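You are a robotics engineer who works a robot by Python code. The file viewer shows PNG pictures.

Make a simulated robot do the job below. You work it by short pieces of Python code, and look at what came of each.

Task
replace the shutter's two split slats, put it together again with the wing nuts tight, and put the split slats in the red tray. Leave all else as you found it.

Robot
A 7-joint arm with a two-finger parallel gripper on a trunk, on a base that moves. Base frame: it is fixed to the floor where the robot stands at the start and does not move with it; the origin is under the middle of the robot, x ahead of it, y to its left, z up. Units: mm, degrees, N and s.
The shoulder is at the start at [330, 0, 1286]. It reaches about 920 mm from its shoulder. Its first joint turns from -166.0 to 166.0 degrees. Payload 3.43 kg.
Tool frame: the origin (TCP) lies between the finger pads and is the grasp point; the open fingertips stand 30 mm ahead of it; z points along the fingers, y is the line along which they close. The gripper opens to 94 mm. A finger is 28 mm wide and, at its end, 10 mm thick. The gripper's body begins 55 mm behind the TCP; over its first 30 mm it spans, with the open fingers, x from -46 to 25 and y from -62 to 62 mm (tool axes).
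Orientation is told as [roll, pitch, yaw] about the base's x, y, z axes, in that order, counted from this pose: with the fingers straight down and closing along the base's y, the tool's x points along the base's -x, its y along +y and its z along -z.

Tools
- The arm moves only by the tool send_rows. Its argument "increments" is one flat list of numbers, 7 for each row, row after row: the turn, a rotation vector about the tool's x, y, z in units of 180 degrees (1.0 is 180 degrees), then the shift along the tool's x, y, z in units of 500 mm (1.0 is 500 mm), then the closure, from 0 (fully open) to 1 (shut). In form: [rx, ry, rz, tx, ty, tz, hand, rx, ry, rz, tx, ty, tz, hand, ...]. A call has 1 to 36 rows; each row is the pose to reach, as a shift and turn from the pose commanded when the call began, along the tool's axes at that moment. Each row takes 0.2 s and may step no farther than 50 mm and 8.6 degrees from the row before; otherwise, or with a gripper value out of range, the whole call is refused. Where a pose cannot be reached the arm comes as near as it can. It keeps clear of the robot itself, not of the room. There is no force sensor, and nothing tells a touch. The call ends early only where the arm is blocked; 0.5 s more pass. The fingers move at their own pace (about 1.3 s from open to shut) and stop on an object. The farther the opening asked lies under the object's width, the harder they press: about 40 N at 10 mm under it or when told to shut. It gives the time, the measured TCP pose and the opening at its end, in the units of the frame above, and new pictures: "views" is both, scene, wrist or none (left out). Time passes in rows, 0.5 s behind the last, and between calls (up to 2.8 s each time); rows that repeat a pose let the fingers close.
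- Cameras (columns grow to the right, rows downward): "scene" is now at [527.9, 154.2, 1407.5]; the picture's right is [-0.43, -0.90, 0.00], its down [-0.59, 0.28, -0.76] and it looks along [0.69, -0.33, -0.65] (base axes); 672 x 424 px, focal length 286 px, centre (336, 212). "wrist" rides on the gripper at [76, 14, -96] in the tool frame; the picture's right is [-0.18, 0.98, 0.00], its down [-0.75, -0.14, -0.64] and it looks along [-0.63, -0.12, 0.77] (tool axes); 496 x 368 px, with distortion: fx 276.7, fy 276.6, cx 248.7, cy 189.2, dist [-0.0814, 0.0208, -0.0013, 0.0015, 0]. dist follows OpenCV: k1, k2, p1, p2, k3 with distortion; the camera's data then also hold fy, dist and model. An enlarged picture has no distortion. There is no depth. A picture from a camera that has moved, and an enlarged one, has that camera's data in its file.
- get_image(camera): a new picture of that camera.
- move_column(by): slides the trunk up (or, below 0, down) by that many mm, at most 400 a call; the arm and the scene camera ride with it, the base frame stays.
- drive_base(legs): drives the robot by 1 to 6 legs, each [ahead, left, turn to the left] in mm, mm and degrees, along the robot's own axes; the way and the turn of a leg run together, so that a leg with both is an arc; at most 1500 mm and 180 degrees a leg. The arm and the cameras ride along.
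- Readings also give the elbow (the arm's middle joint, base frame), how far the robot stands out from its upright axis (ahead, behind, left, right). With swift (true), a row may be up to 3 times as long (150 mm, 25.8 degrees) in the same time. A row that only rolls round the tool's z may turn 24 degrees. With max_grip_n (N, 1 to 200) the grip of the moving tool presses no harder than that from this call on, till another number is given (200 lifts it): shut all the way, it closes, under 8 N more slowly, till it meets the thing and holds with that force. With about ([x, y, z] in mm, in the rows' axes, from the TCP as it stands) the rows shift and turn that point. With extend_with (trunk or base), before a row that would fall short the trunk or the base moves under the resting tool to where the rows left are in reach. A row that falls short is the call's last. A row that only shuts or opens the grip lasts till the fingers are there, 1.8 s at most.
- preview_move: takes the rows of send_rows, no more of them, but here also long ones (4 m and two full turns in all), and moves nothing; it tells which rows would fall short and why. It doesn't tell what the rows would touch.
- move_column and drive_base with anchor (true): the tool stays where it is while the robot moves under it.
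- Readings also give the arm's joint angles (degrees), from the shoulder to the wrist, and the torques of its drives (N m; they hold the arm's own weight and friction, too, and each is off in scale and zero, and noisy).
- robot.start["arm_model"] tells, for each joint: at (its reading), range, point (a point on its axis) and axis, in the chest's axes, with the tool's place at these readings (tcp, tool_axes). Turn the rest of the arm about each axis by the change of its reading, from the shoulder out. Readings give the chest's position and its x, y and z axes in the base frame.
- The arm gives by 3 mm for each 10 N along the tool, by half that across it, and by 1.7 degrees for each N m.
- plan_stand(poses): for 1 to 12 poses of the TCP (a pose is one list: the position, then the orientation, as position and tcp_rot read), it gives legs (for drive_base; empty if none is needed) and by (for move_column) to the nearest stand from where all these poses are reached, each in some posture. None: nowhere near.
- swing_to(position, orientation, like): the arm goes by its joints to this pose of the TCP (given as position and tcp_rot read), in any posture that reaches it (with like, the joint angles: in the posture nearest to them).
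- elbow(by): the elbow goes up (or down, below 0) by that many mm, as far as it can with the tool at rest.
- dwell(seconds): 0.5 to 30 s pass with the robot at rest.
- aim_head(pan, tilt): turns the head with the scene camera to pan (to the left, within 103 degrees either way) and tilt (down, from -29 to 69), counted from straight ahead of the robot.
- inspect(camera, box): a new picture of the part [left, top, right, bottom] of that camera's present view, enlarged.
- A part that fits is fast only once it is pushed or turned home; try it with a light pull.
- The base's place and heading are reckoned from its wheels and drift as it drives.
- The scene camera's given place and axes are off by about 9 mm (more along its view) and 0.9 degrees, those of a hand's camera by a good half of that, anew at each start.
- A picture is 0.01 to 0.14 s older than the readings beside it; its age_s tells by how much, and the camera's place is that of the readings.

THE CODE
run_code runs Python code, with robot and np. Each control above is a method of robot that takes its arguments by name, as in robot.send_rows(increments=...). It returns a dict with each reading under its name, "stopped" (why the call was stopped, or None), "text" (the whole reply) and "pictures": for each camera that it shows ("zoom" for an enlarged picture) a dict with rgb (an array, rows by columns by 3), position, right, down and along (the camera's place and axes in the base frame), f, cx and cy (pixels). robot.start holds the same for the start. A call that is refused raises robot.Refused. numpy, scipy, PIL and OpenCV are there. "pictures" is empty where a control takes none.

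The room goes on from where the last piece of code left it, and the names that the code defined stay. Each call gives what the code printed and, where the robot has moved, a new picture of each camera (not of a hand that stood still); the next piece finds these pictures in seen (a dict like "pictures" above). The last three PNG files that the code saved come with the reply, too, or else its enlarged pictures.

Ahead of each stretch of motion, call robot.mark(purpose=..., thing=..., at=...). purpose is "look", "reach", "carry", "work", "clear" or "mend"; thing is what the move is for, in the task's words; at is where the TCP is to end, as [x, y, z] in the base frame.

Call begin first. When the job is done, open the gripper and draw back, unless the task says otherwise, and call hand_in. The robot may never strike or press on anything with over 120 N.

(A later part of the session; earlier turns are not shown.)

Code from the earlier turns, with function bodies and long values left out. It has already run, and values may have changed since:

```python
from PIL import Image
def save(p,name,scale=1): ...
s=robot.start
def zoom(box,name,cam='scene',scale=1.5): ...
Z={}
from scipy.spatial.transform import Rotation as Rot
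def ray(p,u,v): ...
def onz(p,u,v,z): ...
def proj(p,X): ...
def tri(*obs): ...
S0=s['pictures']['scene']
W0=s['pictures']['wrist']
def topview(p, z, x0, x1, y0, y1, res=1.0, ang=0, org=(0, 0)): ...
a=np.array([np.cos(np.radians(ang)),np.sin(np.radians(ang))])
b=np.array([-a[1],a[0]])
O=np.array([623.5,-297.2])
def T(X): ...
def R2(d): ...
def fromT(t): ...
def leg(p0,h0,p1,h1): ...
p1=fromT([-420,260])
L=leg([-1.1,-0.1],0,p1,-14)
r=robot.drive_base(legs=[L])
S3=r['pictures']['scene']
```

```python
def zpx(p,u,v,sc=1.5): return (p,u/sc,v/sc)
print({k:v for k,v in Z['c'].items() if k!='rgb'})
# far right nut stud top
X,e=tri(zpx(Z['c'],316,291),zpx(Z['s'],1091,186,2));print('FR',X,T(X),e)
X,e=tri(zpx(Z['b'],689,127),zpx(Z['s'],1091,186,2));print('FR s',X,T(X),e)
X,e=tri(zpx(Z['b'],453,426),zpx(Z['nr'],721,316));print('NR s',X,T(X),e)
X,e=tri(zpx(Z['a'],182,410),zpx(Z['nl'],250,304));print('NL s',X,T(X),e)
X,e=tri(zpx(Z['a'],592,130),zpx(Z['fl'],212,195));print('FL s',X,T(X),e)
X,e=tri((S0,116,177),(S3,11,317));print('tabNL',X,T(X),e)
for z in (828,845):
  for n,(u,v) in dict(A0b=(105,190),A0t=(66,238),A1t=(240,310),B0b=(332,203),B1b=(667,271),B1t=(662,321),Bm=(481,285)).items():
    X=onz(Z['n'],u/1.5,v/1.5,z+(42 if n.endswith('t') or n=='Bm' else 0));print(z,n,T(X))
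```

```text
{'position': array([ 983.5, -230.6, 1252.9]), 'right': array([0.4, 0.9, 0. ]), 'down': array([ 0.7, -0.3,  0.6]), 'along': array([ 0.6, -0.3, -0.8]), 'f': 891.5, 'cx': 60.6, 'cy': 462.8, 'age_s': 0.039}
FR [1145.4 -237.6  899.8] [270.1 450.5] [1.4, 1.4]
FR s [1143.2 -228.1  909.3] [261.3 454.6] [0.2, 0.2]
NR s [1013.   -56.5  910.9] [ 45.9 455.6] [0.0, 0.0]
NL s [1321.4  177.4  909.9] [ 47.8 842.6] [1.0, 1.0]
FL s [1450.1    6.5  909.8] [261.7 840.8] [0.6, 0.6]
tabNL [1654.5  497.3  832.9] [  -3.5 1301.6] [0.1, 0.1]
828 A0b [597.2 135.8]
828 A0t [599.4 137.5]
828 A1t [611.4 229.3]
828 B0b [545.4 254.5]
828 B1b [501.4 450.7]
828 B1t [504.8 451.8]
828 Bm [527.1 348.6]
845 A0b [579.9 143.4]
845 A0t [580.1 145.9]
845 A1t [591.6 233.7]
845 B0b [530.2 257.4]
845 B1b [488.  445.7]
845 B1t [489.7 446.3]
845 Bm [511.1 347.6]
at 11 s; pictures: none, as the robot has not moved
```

```python
from scipy.optimize import least_squares
am=s['arm_model'];q0=np.array(am['at']);PT=np.array(am['point']);AX=np.array(am['axis']);AX/=np.linalg.norm(AX,axis=1)[:,None]
RNG=np.array(am['range']);TCP0=np.array(am['tcp']);TA0=np.array(am['tool_axes']).T
R0=np.diag([-1.,1,-1])
def fk(q,full=False):
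    R=np.eye(3);t=np.zeros(3);pts=[]
    for i in range(7):
        pts.append(R@PT[i]+t)
        Ri=Rot.from_rotvec(AX[i]*np.radians(q[i]-q0[i])).as_matrix()
        t=R@(PT[i]-Ri@PT[i])+t;R=R@Ri
    if full: return R@TCP0+t,R@TA0,np.array(pts)
    return R@TCP0+t,R@TA0
def ik(p,R,qi,w=0.02):
    def f(q):
        P,Q=fk(q);return np.r_[P-p,200*Rot.from_matrix(Q@R.T).as_rotvec(),w*(q-qi)]
    r_=least_squares(f,np.clip(qi,RNG[:,0]+1,RNG[:,1]-1),bounds=(RNG[:,0],RNG[:,1]))
    return r_.x,np.linalg.norm(r_.fun[:6])
def Rrpy(rpy): return Rot.from_euler('xyz',rpy,degrees=True).as_matrix()@R0
def rpyR(R): return Rot.from_matrix(R@R0.T).as_euler('xyz',degrees=True)
def rz(d): return Rot.from_euler('z',d,degrees=True).as_matrix()
def rx(d): return Rot.from_euler('x',d,degrees=True).as_matrix()
def ry(d): return Rot.from_euler('y',d,degrees=True).as_matrix()
# poses in table frame (a,b,z)
tests={'NR':((47,455,935),rz(90)@R0),'NL':((47,842,935),rz(90)@R0),'FR':((261,455,935),rz(90)@R0),'FL':((261,842,935),rz(90)@R0),
'capN':((47,500,920),rz(90)@R0),'bars':((520,520,880),rz(90)@R0),'strapbar':((500,660,880),rz(90)@R0),
'slatB':((520,352,890),rz(100)@R0),'slatA':((605,250,890),ry(-15)@rz(85)@R0),
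'ins1':((155,700,910),rx(45)@R0),'ins2':((155,540,910),rx(45)@R0),'comb':((100,273,900),rz(90)@R0),'tray':((440,1160,900),rx(15)@R0)}
for sh,h in [((-55,620),10),((-55,560),10),((-90,540),10)]:
  print(sh,h)
  for n,(p,R) in tests.items():
    out=[]
    for sz in (1400,1286,1150):
        pc=rz(-h)@(np.array(p)-np.array([*sh,sz]));q,e=ik(pc,rz(-h)@R,q0);out.append((round(e),np.round(q).astype(int).tolist()) if sz!=1286 else round(e))
    print(' ',n,out)
```

```text
(-55, 620) 10
  NR [(0, [-55, 35, 134, 134, -26, -106, -172]), 31, (80, [-12, 124, 121, 142, -117, -38, -172])]
  NL [(0, [-98, 90, 141, 123, -56, -49, -118]), 0, (0, [-121, 90, 92, 141, -88, -89, -99])]
  FR [(0, [-26, 61, 109, 106, -56, -82, -167]), 0, (0, [-14, 122, 118, 121, -109, -52, -172])]
  FL [(0, [-74, 79, 122, 99, -72, -61, -112]), 0, (0, [-82, 89, 91, 115, -88, -90, -112])]
  capN [(0, [-60, 44, 139, 135, -27, -98, -172]), 17, (74, [-22, 124, 122, 147, -109, -38, -172])]
  bars [(0, [-7, 63, 97, 40, -77, -65, -117]), 0, (0, [-17, 84, 92, 68, -85, -86, -131])]
  strapbar [(0, [-26, 64, 102, 50, -76, -65, -110]), 0, (0, [-35, 84, 93, 76, -85, -86, -121])]
  slatB [(1, [28, 64, 90, 2, -88, -64, -121]), 0, (0, [6, 85, 91, 51, -86, -86, -147])]
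  slatA [(47, [47, 66, -100, 23, 89, -42, -96]), 15, (1, [41, 78, -32, 19, 36, -80, -106])]
  ins1 [(0, [-18, 77, 147, 112, -59, -91, -104]), 0, (0, [-30, 103, 121, 142, -82, -106, -102])]
  ins2 [(0, [3, 69, 133, 100, -72, -98, -108]), 0, (0, [-2, 93, 113, 127, -97, -111, -116])]
  comb [(0, [2, 24, 85, 102, -25, -103, -172]), 22, (49, [33, 124, 142, 112, -138, -36, -172])]
  tray [(31, [-28, 66, -93, 23, 88, -48, 61]), 2, (0, [-48, 87, 95, 17, -82, -77, 39])]
(-55, 560) 10
  NR [(0, [-62, 46, 139, 138, -29, -98, -172]), 26, (71, [-25, 124, 118, 147, -110, -43, -172])]
  NL [(0, [-101, 92, 140, 114, -67, -45, -102]), 0, (0, [-123, 90, 92, 131, -89, -89, -88])]
  FR [(0, [-36, 63, 113, 109, -57, -79, -162]), 0, (0, [-32, 96, 95, 125, -91, -82, -172])]
  FL [(0, [-78, 79, 120, 92, -76, -61, -100]), 0, (0, [-86, 89, 91, 107, -89, -90, -101])]
  capN [(0, [-64, 56, 143, 138, -30, -89, -172]), 26, (70, [-27, 124, 125, 147, -105, -42, -172])]
  bars [(0, [-15, 64, 99, 43, -77, -65, -113]), 0, (0, [-24, 84, 92, 70, -85, -86, -126])]
  strapbar [(0, [-31, 64, 102, 48, -77, -65, -102]), 0, (0, [-40, 85, 93, 73, -86, -86, -114])]
  slatB [(0, [9, 64, 94, 28, -81, -66, -131]), 0, (0, [-3, 85, 91, 59, -86, -87, -146])]
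  slatA [(26, [43, 65, -99, 23, 88, -45, -93]), 1, (0, [19, 86, 92, 28, -80, -74, -123])]
  ins1 [(0, [-33, 77, 147, 114, -49, -94, -95]), 0, (0, [-41, 109, 124, 144, -75, -100, -92])]
  ins2 [(0, [-4, 72, 139, 105, -68, -95, -108]), 0, (0, [-12, 95, 116, 134, -93, -110, -113])]
  comb [(0, [-19, 27, 103, 111, -27, -103, -172]), 21, (56, [22, 124, 138, 120, -131, -34, -172])]
  tray [(63, [-32, 67, -98, 23, 89, -42, 67]), 33, (16, [-32, 85, -83, 23, 87, -71, 64])]
(-90, 540) 10
  NR [(0, [-57, 53, 133, 135, -36, -93, -172]), 9, (51, [-32, 124, 115, 147, -106, -46, -172])]
  NL [(0, [-98, 90, 136, 108, -72, -48, -97]), 0, (0, [-117, 89, 91, 125, -89, -89, -88])]
  FR [(0, [-37, 65, 112, 104, -60, -77, -156]), 0, (0, [-36, 87, 90, 120, -88, -91, -164])]
  FL [(0, [-75, 76, 116, 83, -78, -63, -94]), 0, (0, [-81, 89, 90, 99, -89, -90, -97])]
  capN [(0, [-59, 62, 138, 134, -36, -82, -172]), 10, (48, [-35, 124, 121, 147, -100, -45, -172])]
  bars [(0, [-7, 64, 95, 26, -82, -64, -101]), 0, (0, [-21, 84, 92, 59, -86, -86, -118])]
  strapbar [(0, [-24, 64, 96, 31, -81, -64, -91]), 0, (0, [-36, 85, 92, 62, -86, -85, -107])]
  slatB [(1, [21, 58, 2, 13, -2, -71, -112]), 0, (0, [-1, 85, 91, 50, -87, -86, -138])]
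  slatA [(42, [40, 66, -102, 23, 89, -42, -88]), 11, (1, [28, 79, 11, 13, -5, -78, -106])]
  ins1 [(0, [-32, 81, 147, 110, -51, -89, -90]), 0, (0, [-44, 111, 123, 138, -74, -97, -83])]
  ins2 [(0, [-8, 75, 139, 103, -67, -94, -102]), 0, (0, [-18, 98, 115, 131, -89, -110, -103])]
  comb [(0, [-20, 33, 104, 109, -33, -99, -172]), 11, (47, [15, 124, 135, 120, -126, -37, -172])]
  tray [(91, [-31, 67, -100, 23, 89, -38, 68]), 61, (44, [-31, 85, -87, 23, 89, -65, 64])]
at 11 s; pictures: none, as the robot has not moved
```

```python
ang=-52.8
a=np.array([np.cos(np.radians(ang)),np.sin(np.radians(ang))]);b=np.array([-a[1],a[0]])
st=r['robot x, y, heading'];print(T(np.array(st)))
h=10;cen=np.array([-68,612])-330*np.array([np.cos(np.radians(h)),np.sin(np.radians(h))])
p2=fromT(cen);L=leg(st[:2],st[2],p2,ang+h);print(L)
robot.mark(purpose='reach',thing='shutter',at=[*(p2+R2(ang+h)@np.array([583,-323])),1270])
r=robot.drive_base(legs=[L]);print(r['stopped'],r['robot x, y, heading'],T(np.array(r['chest position'])))
S4=r['pictures']['scene']
r=robot.move_column(by=115)
r=robot.aim_head(pan=-25,tilt=69);print(r['text'])
```

```text
[-420.4  251.9]
[150.90456853740955, 267.5196371945078, -28.499999999999996]
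None [821.6, 354.6, -43.8] [-72.  608.1]
clock: 16.5
position: [1023.1, -280.3, 1270.0]
tcp_rot: [0.0, 0.0, -43.7]
opening: 94.0
joint angles: [-3.3, 95.2, 82.1, 108.9, -97.6, -95.8, -106.3]
joint torques: [1.75, 16.29, -8.59, -0.49, -1.07, -0.14, 0.35]
elbow: [1320.1, -141.9, 1439.2]
trunk travel left (down, up): [-596.0, 14.0]
robot x, y, heading: [821.6, 354.6, -43.8]
stands out: [767.0, 450.0, 332.0, 384.0]
chest position: [1064.0, 127.8, 1398.4]
chest axes: [[0.7223, -0.6915, -0.0002], [0.6915, 0.7223, 0.0], [0.0001, -0.0002, 1.0]]
head pan, tilt: [-25.0, 68.7]
at 17 s; pictures: scene, wrist
```

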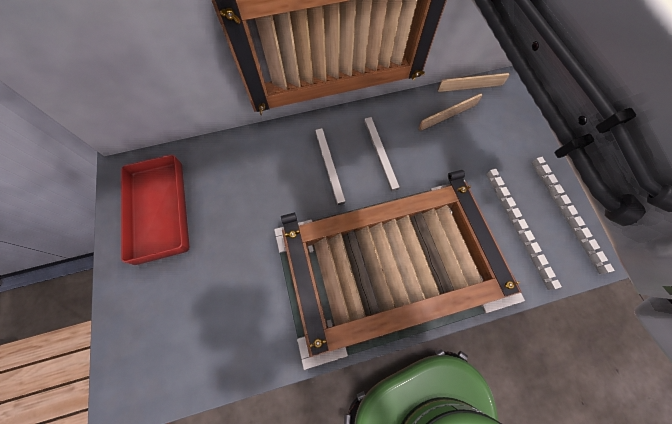

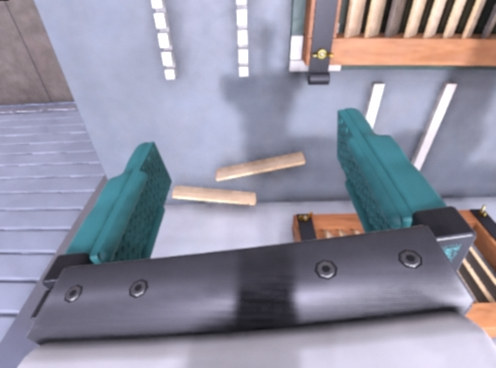

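```python
import pickle
S5=r['pictures']['scene'];W5=seen['wrist']
R5=r
Z5={}
for n,box in dict(FL=[265,200,377,271],NL=[280,305,392,376],FR=[405,160,517,231],NR=[440,250,552,321],mid=[330,205,480,335],comb=[470,140,630,300],slats=[410,65,522,136],bars=[300,110,420,210],tray=[100,145,220,270]).items():
    Z5[n]=robot.inspect(camera='scene',box=box)['pictures']['zoom']
for n,box in dict(wFR=[280,20,362,90],wsl=[165,140,315,215],wcomb=[140,0,260,90],wfinL=[100,130,190,270],wfinR=[325,100,435,240],wbars=[350,70,470,180]).items():
    Z5[n]=robot.inspect(camera='wrist',box=box)['pictures']['zoom']
save(Z5['comb'],'z1.png',2);save(Z5['slats'],'z2.png',1.5);save(Z5['wsl'],'z3.png',2)
for k in Z5: print(k,Z5[k]['rgb'].shape,Z5[k]['f'],Z5[k]['cx'],Z5[k]['cy'])
```

```text
FL (424, 672, 3) 1710.2 425.6 71.7
NL (424, 672, 3) 1710.2 336.0 -555.4
FR (424, 672, 3) 1710.2 -410.5 310.5
NR (424, 672, 3) 1710.2 -619.5 -226.9
mid (424, 672, 3) 934.0 111.0 22.8
comb (424, 672, 3) 758.9 -218.4 190.8
slats (424, 672, 3) 1710.2 -440.3 877.9
bars (424, 672, 3) 1214.2 234.2 432.5
tray (424, 672, 3) 971.4 933.0 227.3
wFR (369, 496, 3) 1351.4 -116.0 857.7
wsl (369, 496, 3) 907.1 277.5 222.9
wcomb (369, 496, 3) 1043.0 441.3 746.1
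wfinL (369, 496, 3) 707.0 519.7 155.1
wfinR (369, 496, 3) 701.8 -94.7 234.7
wbars (369, 496, 3) 876.7 -283.9 398.0
at 17 s; pictures: z1.png, z2.png, z3.png
```

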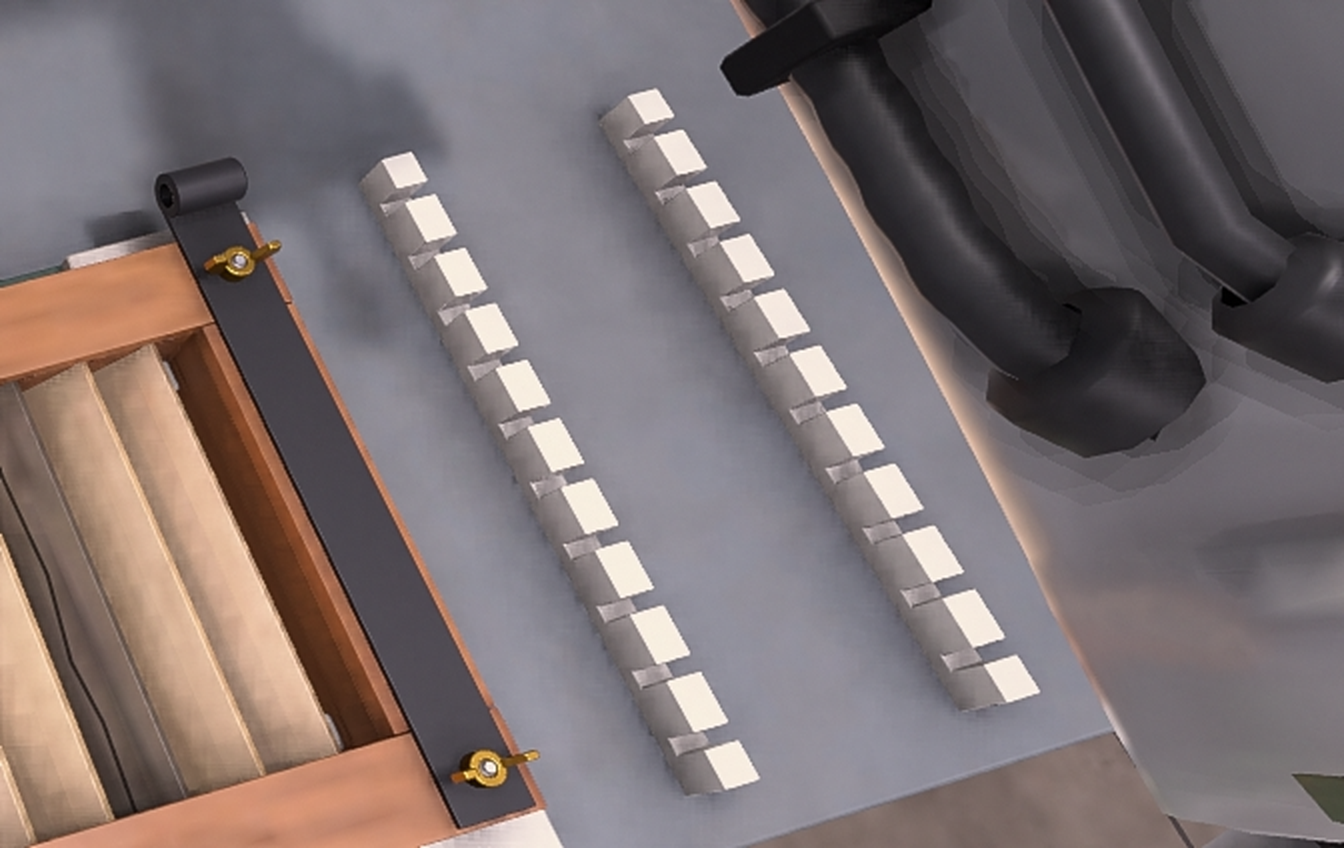

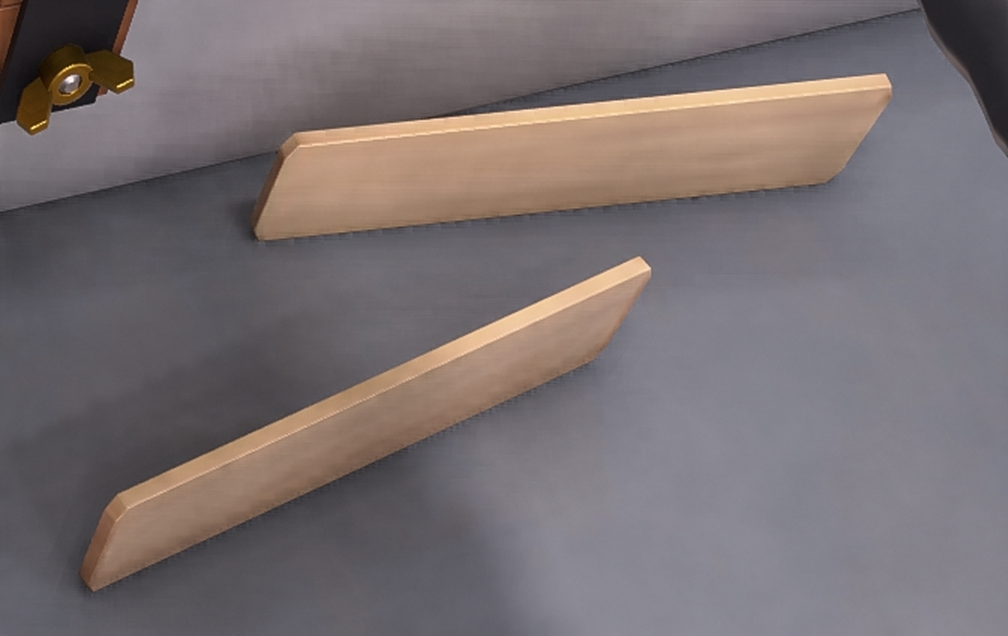

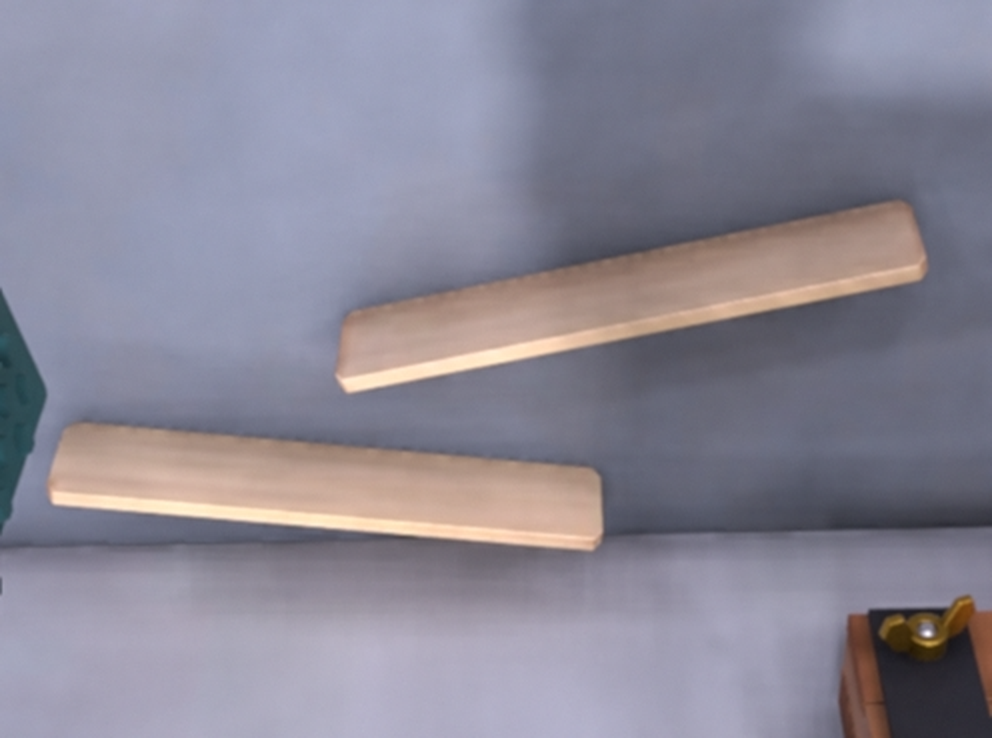

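```python
def tile(ps,name,scale=1.0,cols=2):
    ims=[Image.fromarray(p['rgb'] if isinstance(p,dict) else p) for p in ps]
    ims=[i.resize((int(i.width*scale),int(i.height*scale)),Image.LANCZOS) for i in ims]
    w=max(i.width for i in ims);h=max(i.height for i in ims);rows=(len(ims)+cols-1)//cols
    o=Image.new('RGB',(w*cols,h*rows))
    for k,i in enumerate(ims): o.paste(i,((k%cols)*w,(k//cols)*h))
    o.save(name)
tile([Z5[k] for k in('FL','FR','NL','NR')],'z1.png')
tile([Z5[k] for k in('wfinL','wfinR','wFR','wcomb')],'z2.png',1.4)
save(Z5['mid'],'z3.png',2)
```

```text
at 17 s; pictures: z1.png, z2.png, z3.png
```

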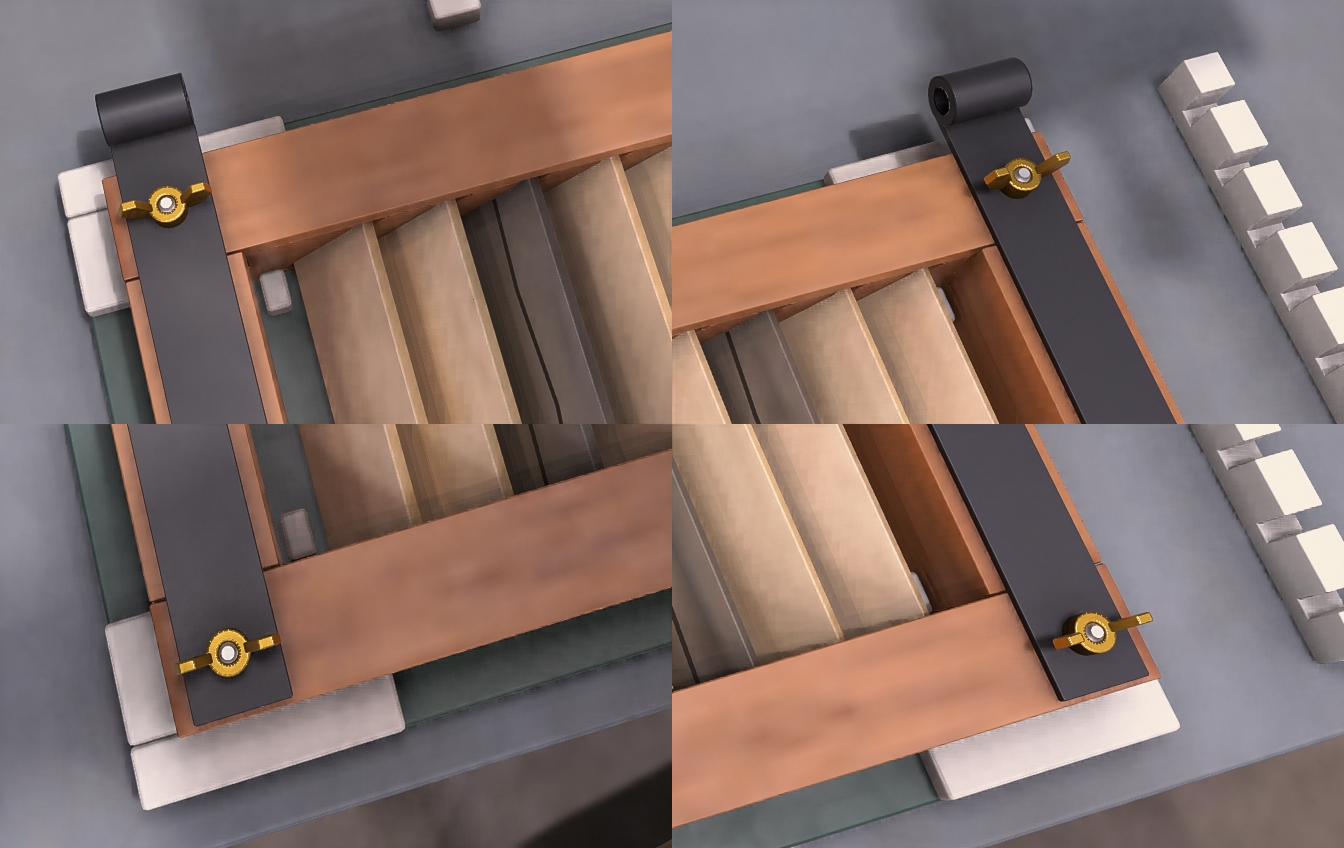

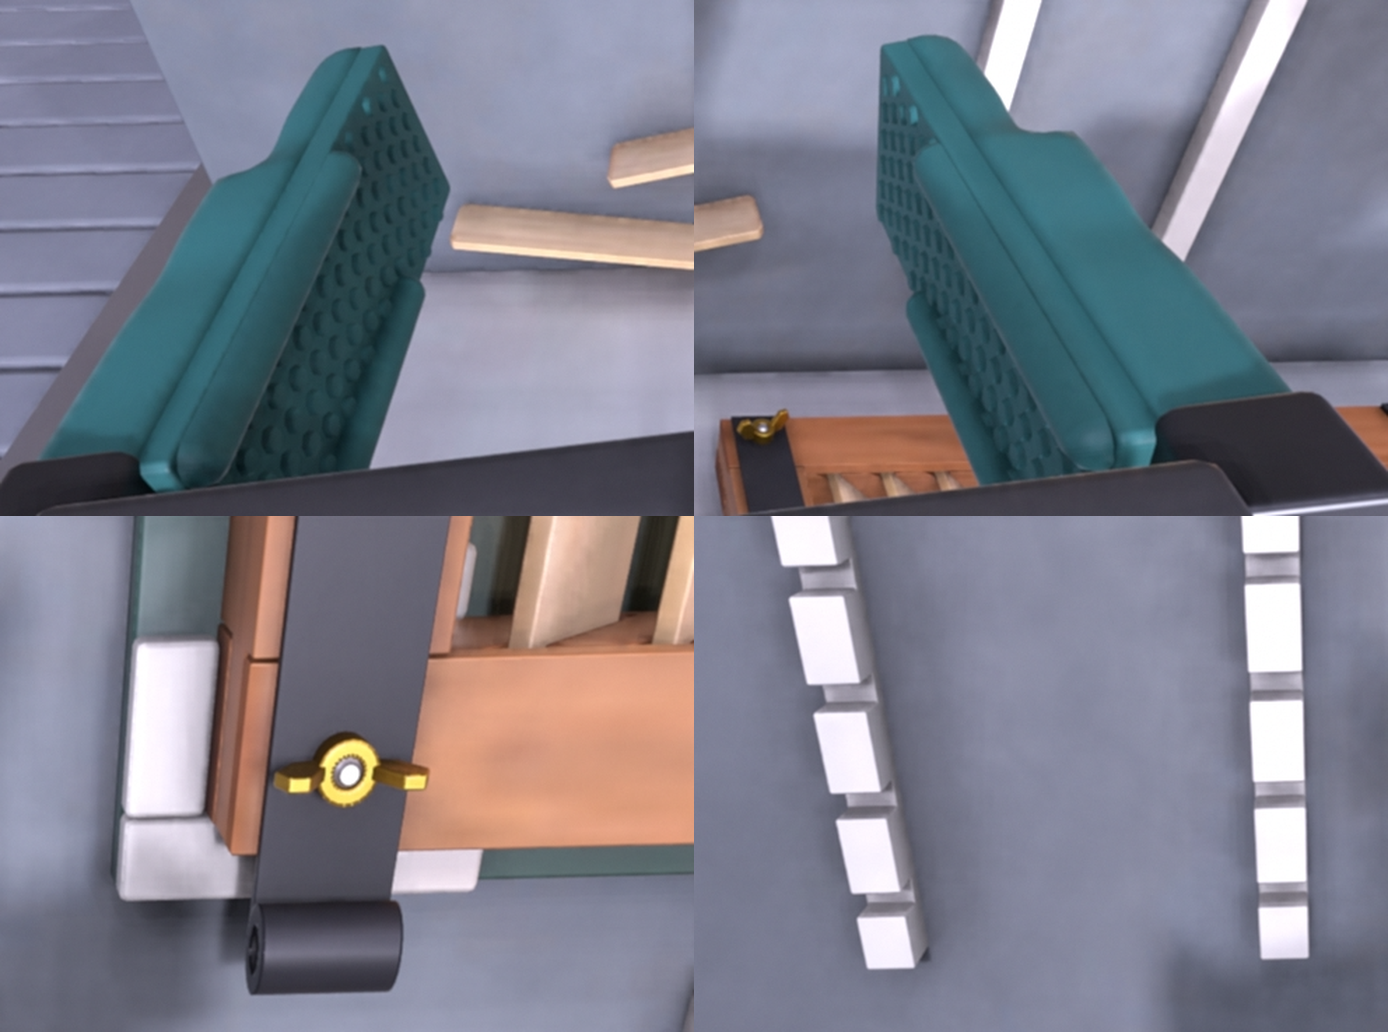

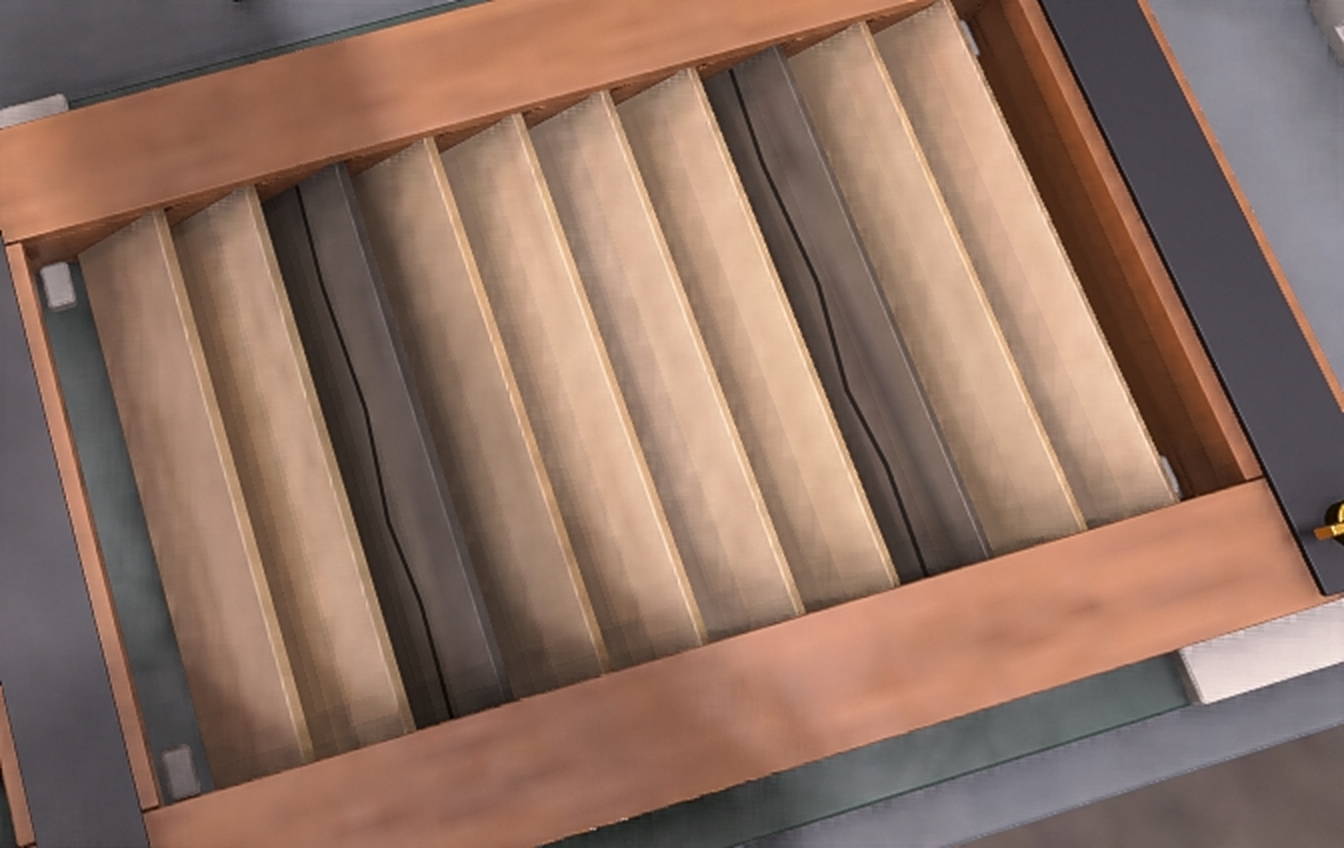

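```python
np.set_printoptions(precision=2,suppress=True,linewidth=170)
RT=rz(ang);OT=np.array([O[0],O[1],0.])
def toT(X): return (np.array(X,float)-OT)@RT
def toB(X): return RT@np.array(X,float)+OT
def camT(p):
    q=dict(p);q['position']=toT(p['position'])
    for k in('right','down','along'): q[k]=np.array(p[k],float)@RT
    return q
def poseT(r): return toT(r['position']),RT.T@Rrpy(r['tcp_rot'])
def camR(p): return np.c_[p['right'],p['down'],p['along']]
for rr,W in((s,W0),(R5,W5)):
    p=np.array(rr['position']);R=Rrpy(rr['tcp_rot'])
    print(R.T@(W['position']-p));print(np.round(R.T@camR(W),4).T.tolist())
    P,Q=fk(np.array(rr['joint angles']));C=np.array(rr['chest axes']).T
    print('fk',C@P+rr['chest position']-p, np.degrees(Rot.from_matrix(C@Q@R.T).as_rotvec()))
print([repr(x) for x in W5['position']],[repr(x) for x in W5['right']],[repr(x) for x in W5['dist']])
p=np.array(R5['position']);R=Rrpy(R5['tcp_rot'])
for k,y,obs in(('wfinL',-47,[(384,47),(450,187)]),('wfinR',47,[(187,45),(184,215)])):
    print(k,proj(Z5[k],[p+R@np.array([x,y,30]) for x in(14,-14)]),np.array(obs)/1.4)
    for u,v in obs:
        o,d=ray(Z5[k],u/1.4,v/1.4);o=R.T@(o-p);d=R.T@d;print('   ',o+d*(30-o[2])/d[2])
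print(poseT(R5))
```

```text
[ 76.37  16.03 -96.3 ]
[[-0.1849, 0.9827, 0.0003], [-0.7535, -0.1415, -0.6421], [-0.631, -0.1189, 0.7667]]
fk [-1.04  1.11 -1.06] [-0.01  0.09 -0.04]
[ 76.69  14.83 -96.9 ]
[[-0.1841, 0.9829, -0.0002], [-0.7539, -0.1414, -0.6415], [-0.6305, -0.1181, 0.7672]]
fk [0.42 1.8  0.4 ] [ 0.1   0.   -0.11]
['np.float64(977.9)', 'np.float64(-216.6)', 'np.float64(1366.9)'] ['np.float64(0.8122)', 'np.float64(0.5834)', 'np.float64(0.0002)'] ['np.float64(-0.0814)', 'np.float64(0.0208)', 'np.float64(-0.0013)', 'np.float64(0.0015)', 'np.float64(0.0)']
wfinL [[278.2   30.54]
 [327.07 136.35]] [[274.29  33.57]
 [321.43 133.57]]
    [ 13.5  -48.08  30.  ]
    [-12.97 -47.99  30.  ]
wfinR [[132.81  30.65]
 [130.17 152.84]] [[133.57  32.14]
 [131.43 153.57]]
    [13.69 47.12 30.  ]
    [-14.22  47.24  30.  ]
(array([ 228.14,  328.51, 1270.  ]), array([[-0.99, -0.16,  0.  ],
       [-0.16,  0.99,  0.  ],
       [ 0.  ,  0.  , -1.  ]]))
at 17 s; pictures: none, as the robot has not moved
```

```python
from scipy.spatial.transform import Slerp
ZT={k:camT(v) for k,v in Z5.items()}
for n,(u,v) in dict(FL=(167,204),FR=(1024-672,174),NL=(228,652-424),NR=(1097-672,632-424)).items():
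    print(n,onz(ZT[n],u,v,910))
print('wrist FR',onz(ZT['wFR'],350/1.4,(775-516)/1.4,910), tri((ZT['wFR'],350/1.4,(775-516)/1.4),(ZT['FR'],352,174)))
class C: pass
cmd=C();cmd.p=np.array([228.3,329.2,1270.2]);cmd.R=rz(-43.8-ang)@R0;cmd.o=94.0
LOG=[]
def Ry(yaw,roll=0,pitch=0): return ry(pitch)@rx(roll)@rz(yaw)@R0
def yawof(R): return np.degrees(np.arctan2(-R[1,0],-R[0,0]))
def angle(Ra,Rb): return np.degrees(np.linalg.norm(Rot.from_matrix(Ra.T@Rb).as_rotvec()))
def plan(keys,v=45,w=8.0,start=None,ease=True):
    """keys: (p,R,opening[,v]); flowing polyline -> list of poses"""
    K=[start or (cmd.p,cmd.R,cmd.o)];cost=[]
    for k in keys:
        p=K[-1][0] if k[0] is None else np.array(k[0],float);R=K[-1][1] if k[1] is None else k[1];o=K[-1][2] if k[2] is None else k[2]
        vv=k[3] if len(k)>3 else v
        cost.append(max(np.linalg.norm(p-K[-1][0])/vv,angle(K[-1][1],R)/w,1e-3));K.append((p,R,o))
    cs=np.r_[0,np.cumsum(cost)];L=cs[-1]
    if ease and L>2:
        n=int(np.ceil(L+1.0));st=np.ones(n);st[0]=st[-1]=0.5
    else: n=max(1,int(np.ceil(L)));st=np.ones(n)
    ss=np.cumsum(st)/st.sum()*L;out=[]
    for x in ss:
        i=min(np.searchsorted(cs,x-1e-9)-1,len(cost)-1);i=max(i,0);f=min(1,(x-cs[i])/cost[i])
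        A,B=K[i],K[i+1];rv=Rot.from_matrix(A[1].T@B[1]).as_rotvec()
        out.append((A[0]+f*(B[0]-A[0]),A[1]@Rot.from_rotvec(f*rv).as_matrix(),A[2]+f*(B[2]-A[2])))
    return out
def rows(ps):
    inc=[]
    for p,R,o in ps:
        inc+=list(Rot.from_matrix(cmd.R.T@R).as_rotvec()/np.pi)+list(cmd.R.T@(p-cmd.p)/500)+[float(np.clip(1-o/94,0,1))]
    return [float(x) for x in inc]
def report(r,tag=''):
    p,R=poseT(r);e=np.degrees(Rot.from_matrix(R@cmd.R.T).as_rotvec())
    print(tag,'t',r['clock'],'cmd',cmd.p,'err',p-cmd.p,'rot',e,'open',r['opening'],'q',np.round(r['joint angles']).astype(int).tolist(),'chz',r['chest position'][2],'STOP '+str(r['stopped']) if r['stopped'] else '')
def run(ps,quiet=False,**kw):
    global last
    for i in range(0,len(ps),36):
        ch=ps[i:i+36];r=robot.send_rows(increments=rows(ch),**kw);last=r
        cmd.p,cmd.R,cmd.o=np.array(ch[-1][0],float),ch[-1][1],ch[-1][2]
        LOG.append((cmd.p.copy(),cmd.R.copy(),cmd.o,{k:v for k,v in r.items() if k!='pictures'}))
        if not quiet or r['stopped']: report(r)
        if r['stopped']: print(r['text']);raise RuntimeError('stopped')
    return r
def go(*keys,v=45,w=8.0,**kw): return run(plan(keys,v,w),**kw)
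def prev(ps): print(robot.preview_move(increments=rows(ps))['text'])
def mark(purpose,thing,at): robot.mark(purpose=purpose,thing=thing,at=[float(x) for x in toB(at)])
ps=plan([((262,453,1010),Ry(-90),46)]);print(len(ps));prev(ps)
```

```text
FL [258.2  838.78 910.  ]
FR [255.92 452.21 910.  ]
NL [ 43.97 840.38 910.  ]
NR [ 41.16 452.55 910.  ]
wrist FR [262.21 442.02 910.  ] (array([262.63, 444.59, 897.73]), [2.5, 2.5])
14
every row is in reach
at 17 s; pictures: scene, wrist
```

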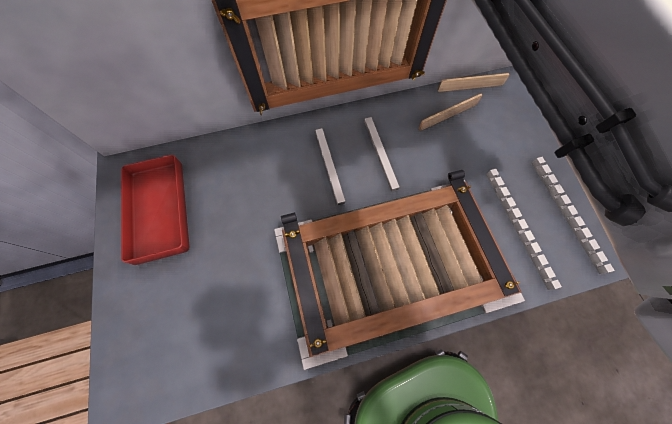

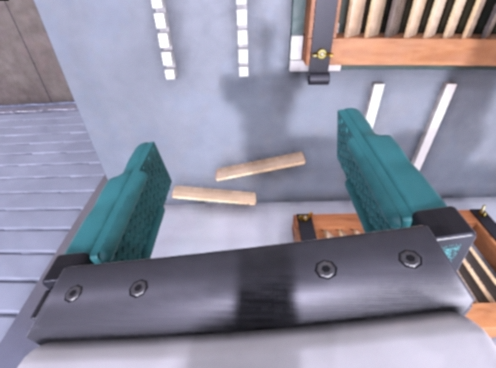

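```python
mark('reach','far right wing nut',(260,448,1010))
r=go(((260,448,1010),Ry(-90),48))
def wz(X,half=45,cam='wrist',**kw):
    """zoom round table-frame point X; returns picture in table frame"""
    P=camT(robot.get_image(camera=cam)['pictures'][cam]);u,v=proj(P,X)[0]
    H,W=P['rgb'].shape[:2];hx=half;hy=half*H/W
    u=np.clip(u,hx,W-hx);v=np.clip(v,hy,H-hy)
    z=camT(robot.inspect(camera=cam,box=[int(u-hx),int(v-hy),int(u+hx),int(v+hy)])['pictures']['zoom'])
    z['cmd']=(cmd.p.copy(),cmd.R.copy(),cmd.o);z['cam']=cam;return z
A1=wz((260,448,910));save(A1,'z1.png',2)
print(cmd.R.T@(A1['position']-cmd.p),np.round(cmd.R.T@camR(A1),4).T.tolist())
```

```text
t 20.4 cmd [ 260.  448. 1010.] err [-1.29  0.68  1.5 ] rot [ 0.   0.1 -0.2] open 50.2 q [-22, 79, 112, 110, -72, -74, 6] chz 1402.7 
[ 76.29  13.55 -97.3 ] [[-0.1862, 0.9825, -0.0001], [-0.7531, -0.1428, -0.6423], [-0.6311, -0.1195, 0.7664]]
at 20 s; pictures: scene, wrist, z1.png
```

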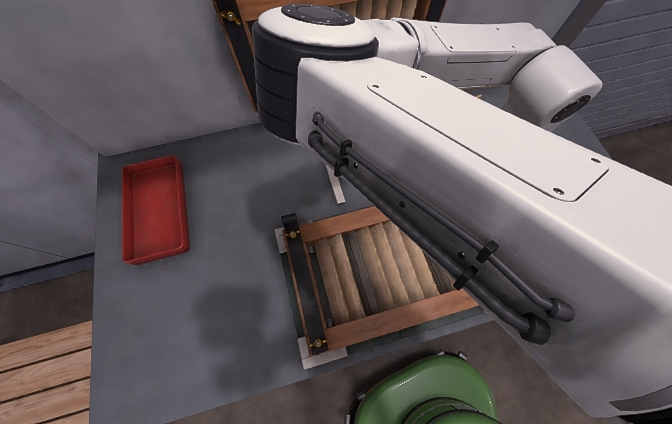

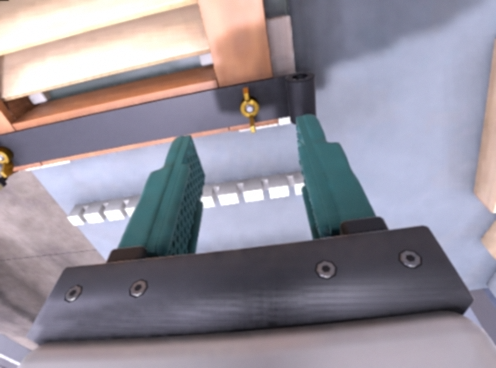

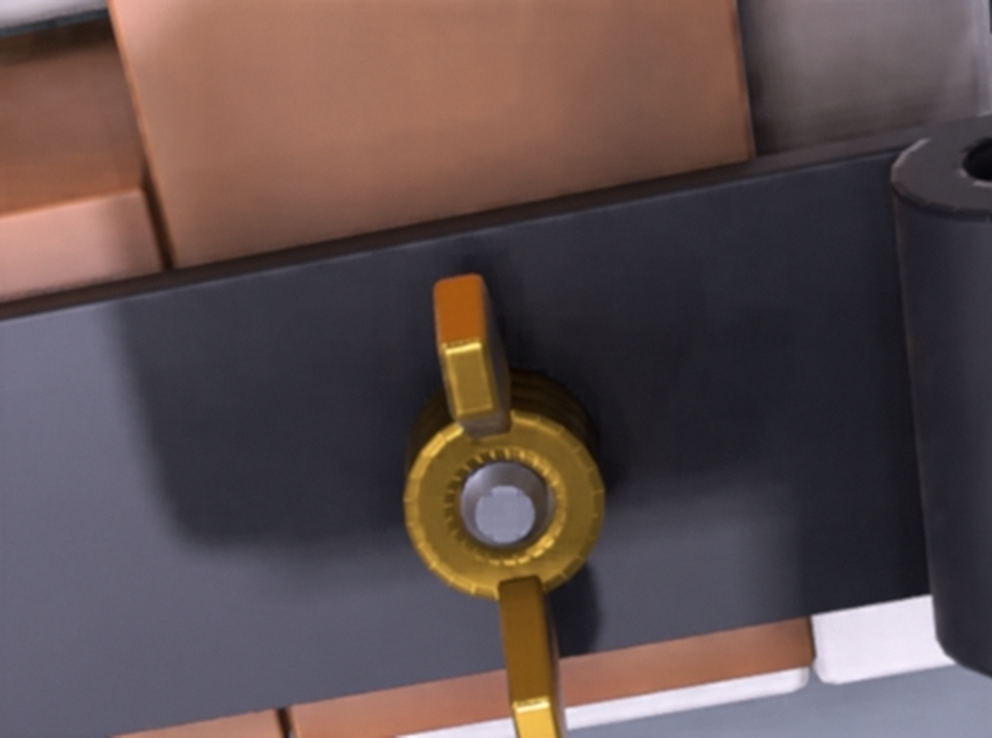

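```python
A1f=camT(seen['wrist'])
print(tri((A1,504/2,514/2),(ZT['wFR'],350/1.4,(775-516)/1.4)))
print(tri((A1,504/2,514/2),(ZT['FR'],352,174)))
for z in(900,905,910): print(z,onz(A1,252,257,z),np.linalg.norm(onz(A1,202,250,z)-onz(A1,302,247,z)))
A1n=camT(robot.inspect(camera='wrist',box=[0,125,90,192])['pictures']['zoom']);
A1w=wz((260,448,912),half=60)
tile([A1n,A1w],'z1.png',1.5)
```

```text
(array([259.6 , 440.93, 916.35]), [1.1, 1.1])
(array([259.12, 438.34, 896.67]), [5.3, 5.3])
900 [257.31 434.38 900.  ] 14.681656365551772
905 [257.7  436.55 905.  ] 14.327540196580417
910 [258.09 438.72 910.  ] 13.973424027609115
at 20 s; pictures: z1.png
```

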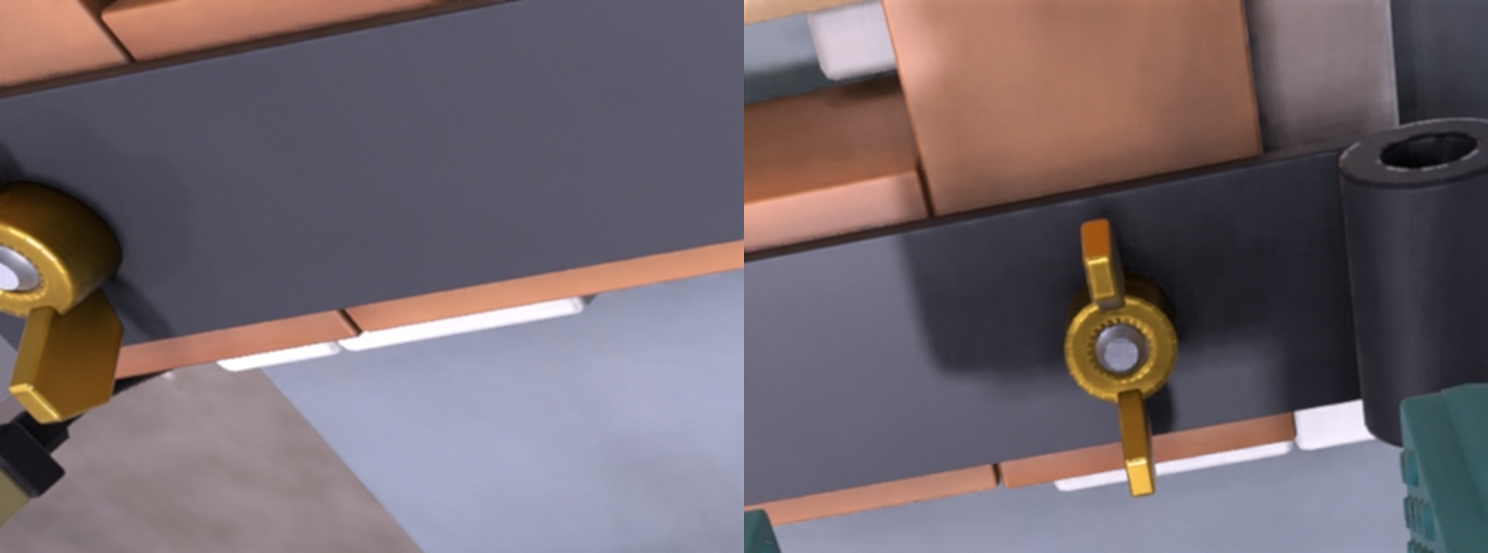

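```python
for z in(905,910,915): print(z,onz(A1n,3/1.5,272/1.5,z),np.linalg.norm(onz(A1n,3/1.5,272/1.5,z)-onz(A1,252,257,z)))
mark('reach','far right wing nut',(258.5,439,965))
r=go(((258.5,439,965),Ry(-90),14))
A2=wz((258.5,439,912),half=65);save(A2,'z1.png',2)
print(cmd.R.T@(A2['position']-cmd.p),np.round(cmd.R.T@camR(A2),4).T.tolist())
```

```text
905 [ 23.06 437.25 905.  ] 234.63630015797622
910 [ 29.25 439.4  910.  ] 228.8370836439383
915 [ 35.44 441.55 915.  ] 223.03786712990032
 t 21.3 cmd [258.5 439.  965. ] err [-0.46 -2.62  0.5 ] rot [ 0.   0.1 -0.2] open 14.2 q [-19, 75, 115, 105, -68, -71, 6] chz 1400.0 
[ 75.66  14.51 -95.9 ] [[-0.1872, 0.9823, 0.0005], [-0.753, -0.1432, -0.6423], [-0.6308, -0.1206, 0.7664]]
at 21 s; pictures: scene, wrist, z1.png
```

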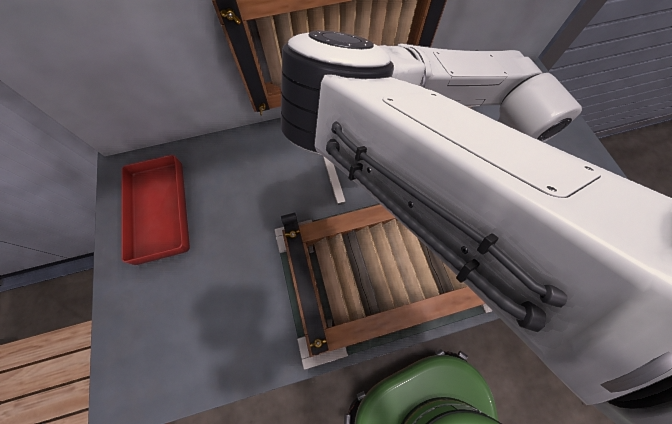

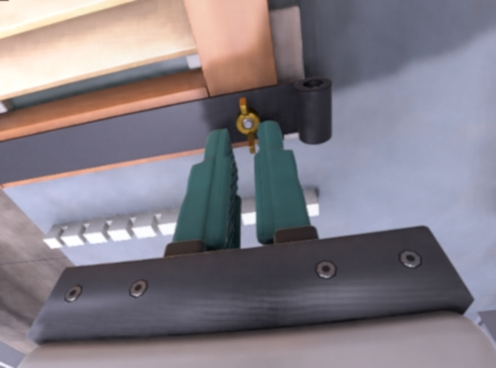

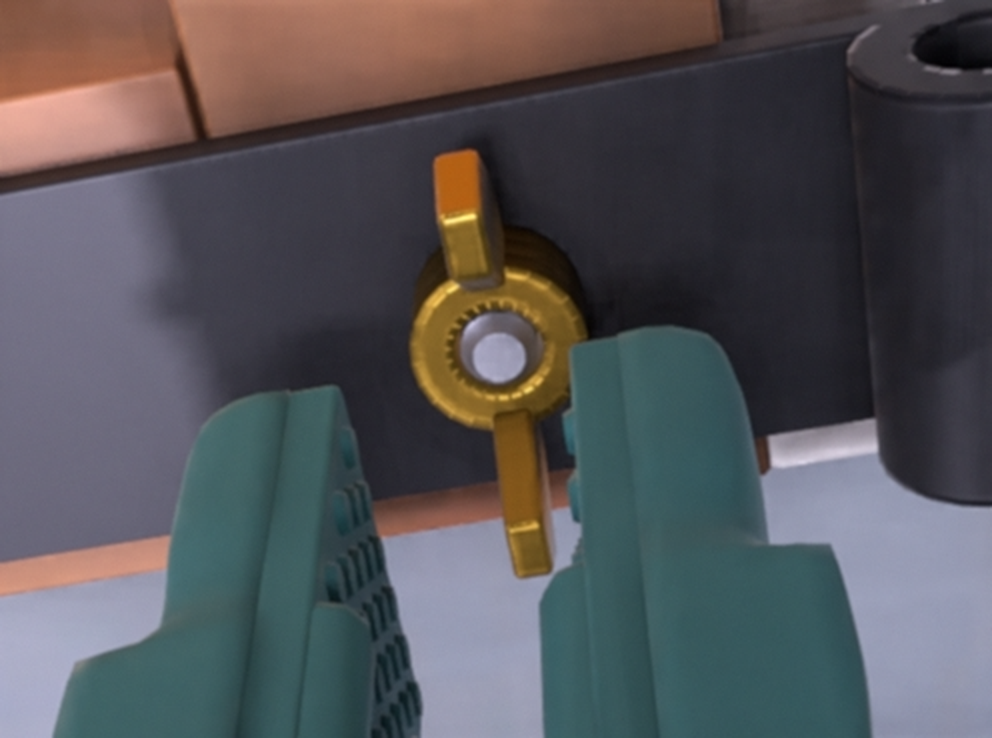

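```python
MP=np.array([76.2,14.3,-96.5]);MR=np.array([[-0.1849,0.9827,0.0],[-0.7535,-0.1418,-0.6420],[-0.6309,-0.1187,0.7667]]).T
MR=Rot.from_matrix(MR).as_matrix()
def inTool(z,u,v,zz=30):
    x,y=(u-z['cx'])/z['f'],(v-z['cy'])/z['f'];d=MR@np.array([x,y,1]);return MP+d*(zz-MP[2])/d[2]
print(inTool(A2,335/2,386/2),inTool(A2,571/2,347/2))
print(inTool(Z5['wfinL'],384/1.4,47/1.4),inTool(Z5['wfinR'],187/1.4,45/1.4))
def fix(z):
    q=dict(z);p,R,_=z['cmd'];q['position']=p+R@MP;M=R@MR;q['right'],q['down'],q['along']=M.T;return q
F1,F2=fix(A1),fix(A2)
pairs={'stud':((504,514),(499,358)),'capcorner':((172,268),(204,138)),'wingN':((463,343),(459,213)),'wingF':((533,703),(527,523))}
for k,(p1,p2) in pairs.items():
    print(k,tri((F1,p1[0]/2,p1[1]/2),(F2,p2[0]/2,p2[1]/2)),tri((A1,p1[0]/2,p1[1]/2),(A2,p2[0]/2,p2[1]/2)))
for z in(895,900,905,910,915):
    print(z,'hub',np.linalg.norm(onz(F1,403.5/2,503/2,z)-onz(F1,605/2,500/2,z)),np.linalg.norm(onz(F2,410/2,349/2,z)-onz(F2,587/2,343/2,z)),
      'cap',np.linalg.norm(onz(F1,172/2,268/2,z)-onz(F1,751/2,158/2,z)),np.linalg.norm(onz(F2,204/2,138/2,z)-onz(F2,720/2,41/2,z)))
```

```text
[13.43 -8.93 30.  ] [13.31  7.09 30.  ]
[ 13.14 -48.51  30.  ] [13.27 46.44 30.  ]
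stud (array([257.72, 434.31, 898.78]), [0.4, 0.4]) (array([256.82, 431.73, 893.87]), [0.0, 0.0])
capcorner (array([238.59, 457.53, 900.72]), [0.8, 0.8]) (array([234.83, 451.44, 883.6 ]), [0.5, 0.5])
wingN (array([257.2 , 448.12, 900.42]), [0.6, 0.6]) (array([256.08, 444.9 , 892.97]), [0.2, 0.2])
wingF (array([258.05, 423.88, 908.78]), [0.3, 0.3]) (array([257.19, 421.33, 904.72]), [0.1, 0.1])
895 hub 15.098100782763721 15.419476749222376 cap 41.46935371437596 42.18856540401452
900 hub 14.74117168624443 14.95642939939585 cap 40.48899074240493 40.921641518008066
905 hub 14.384242589725197 14.493382049569378 cap 39.50862777043387 39.65471763200165
910 hub 14.027313493206002 14.03033469974287 cap 38.52826479846278 38.38779374599521
915 hub 13.670384396686748 13.567287349916343 cap 37.54790182649172 37.12086985998873
at 21 s; pictures: none, as the robot has not moved
```

```python
ZT['wFR']['cmd']=(np.array([228.3,329.2,1270.2]),rz(-43.8-ang)@R0,94)
F0=fix(ZT['wFR'])
def ld(p,q1,q2): 
    d=(q2-q1)/np.linalg.norm(q2-q1);return np.linalg.norm(np.cross(p-q1,d))
for z in(890,895,900,905,910):
    f=lambda u,v:onz(F0,u/1.4,(v-516)/1.4,z)
    g=lambda u,v:onz(F2,u/2,v/2,z)
    h_=lambda u,v:onz(ZT['FR'],u-672,v,z-(z-899))
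    print(z,ld(f(430,657),f(400,850),f(694,848)),ld(g(720,41),g(172,0),g(204,138)),ld(h_(997,245),h_(955,155),h_(672,223)))
tile([ZT['wFR']],'z1.png',2.5)
```

```text
890 40.70465358688714 43.40068486674789 38.53018727444786
895 40.277711552201936 42.13535877733831 38.53018727444786
900 39.850769517516696 40.870032687928735 38.53018727444786
905 39.42382748283151 39.604706598519215 38.53018727444786
910 38.99688544814633 38.33938050910964 38.53018727444786
at 21 s; pictures: none, as the robot has not moved
```

```python
from scipy.optimize import brentq
for zs in(916,918.5,921):
    c=onz(F2,499/2,358/2,zs)
    zw=brentq(lambda z:(onz(F2,459/2,213/2,z)+onz(F2,533/2,575/2,z))[1]/2-c[1],890,960)
    w1,w2=onz(F2,459/2,213/2,zw),onz(F2,533/2,575/2,zw)
    zh=brentq(lambda z:(onz(F2,410/2,349/2,z)+onz(F2,587/2,343/2,z))[1]/2-c[1],890,960)
    rad=np.linalg.norm(onz(F2,410/2,349/2,zh)-onz(F2,587/2,343/2,zh))/2
    zb=brentq(lambda z:np.linalg.norm(onz(F2,497/2,224/2,z)[:2]-c[:2])-rad,895,zs)
    print(c,'wing top',zw,w1,w2,'hub top',zh,'r',rad,'hub bottom',zb,'wing angle',np.degrees(np.arctan2(*(w1-w2)[:2])))
    print('  eye near',onz(F2,862/2,300/2,zb+8), 'cap edges',onz(F2,204/2,138/2,zb-3),onz(F2,720/2,41/2,zb-3))
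```

```text
[258.95 442.98 916.  ] wing top 923.4829091126421 [258.98 457.95 923.48] [258.83 428.02 923.48] hub top 913.9843797945049 r 6.830671699416655 hub bottom 907.071258808089 wing angle 0.2809234792715988
  eye near [286.64 442.15 915.07] cap edges [238.94 459.41 904.07] [278.83 459.39 904.07]
[259.19 444.22 918.5 ] wing top 925.854336791119 [259.22 458.93 925.85] [259.07 429.52 925.85] hub top 916.5190124440837 r 6.713306206299541 hub bottom 909.7246736052008 wing angle 0.2809234792716708
  eye near [286.39 443.47 917.72] cap edges [239.51 460.35 906.72] [278.73 460.33 906.72]
[259.42 445.46 921.  ] wing top 928.225764469596 [259.45 459.91 928.23] [259.31 431.01 928.23] hub top 919.0536450936628 r 6.595940713182409 hub bottom 912.3780884023128 wing angle 0.2809234792716332
  eye near [286.14 444.8  920.38] cap edges [240.08 461.29 909.38] [278.63 461.27 909.38]
at 21 s; pictures: none, as the robot has not moved
```

```python
MP=np.array([76.2,15.25,-96.5])
mark('reach','far right wing nut',(260.1,444.2,950.5))
r=go(((260.1,444.2,958),None,None),((260.1,444.2,950.5),None,None),v=8)
A3=wz((260,444,918),half=60);save(A3,'z1.png',2)
```

```text
t 22.5 cmd [260.1 444.2 950.5] err [ 0.69 -1.88  0.4 ] rot [ 0.   0.1 -0.2] open 14.2 q [-20, 74, 116, 104, -67, -70, 7] chz 1400.0
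at 22 s; pictures: scene, wrist, z1.png
```

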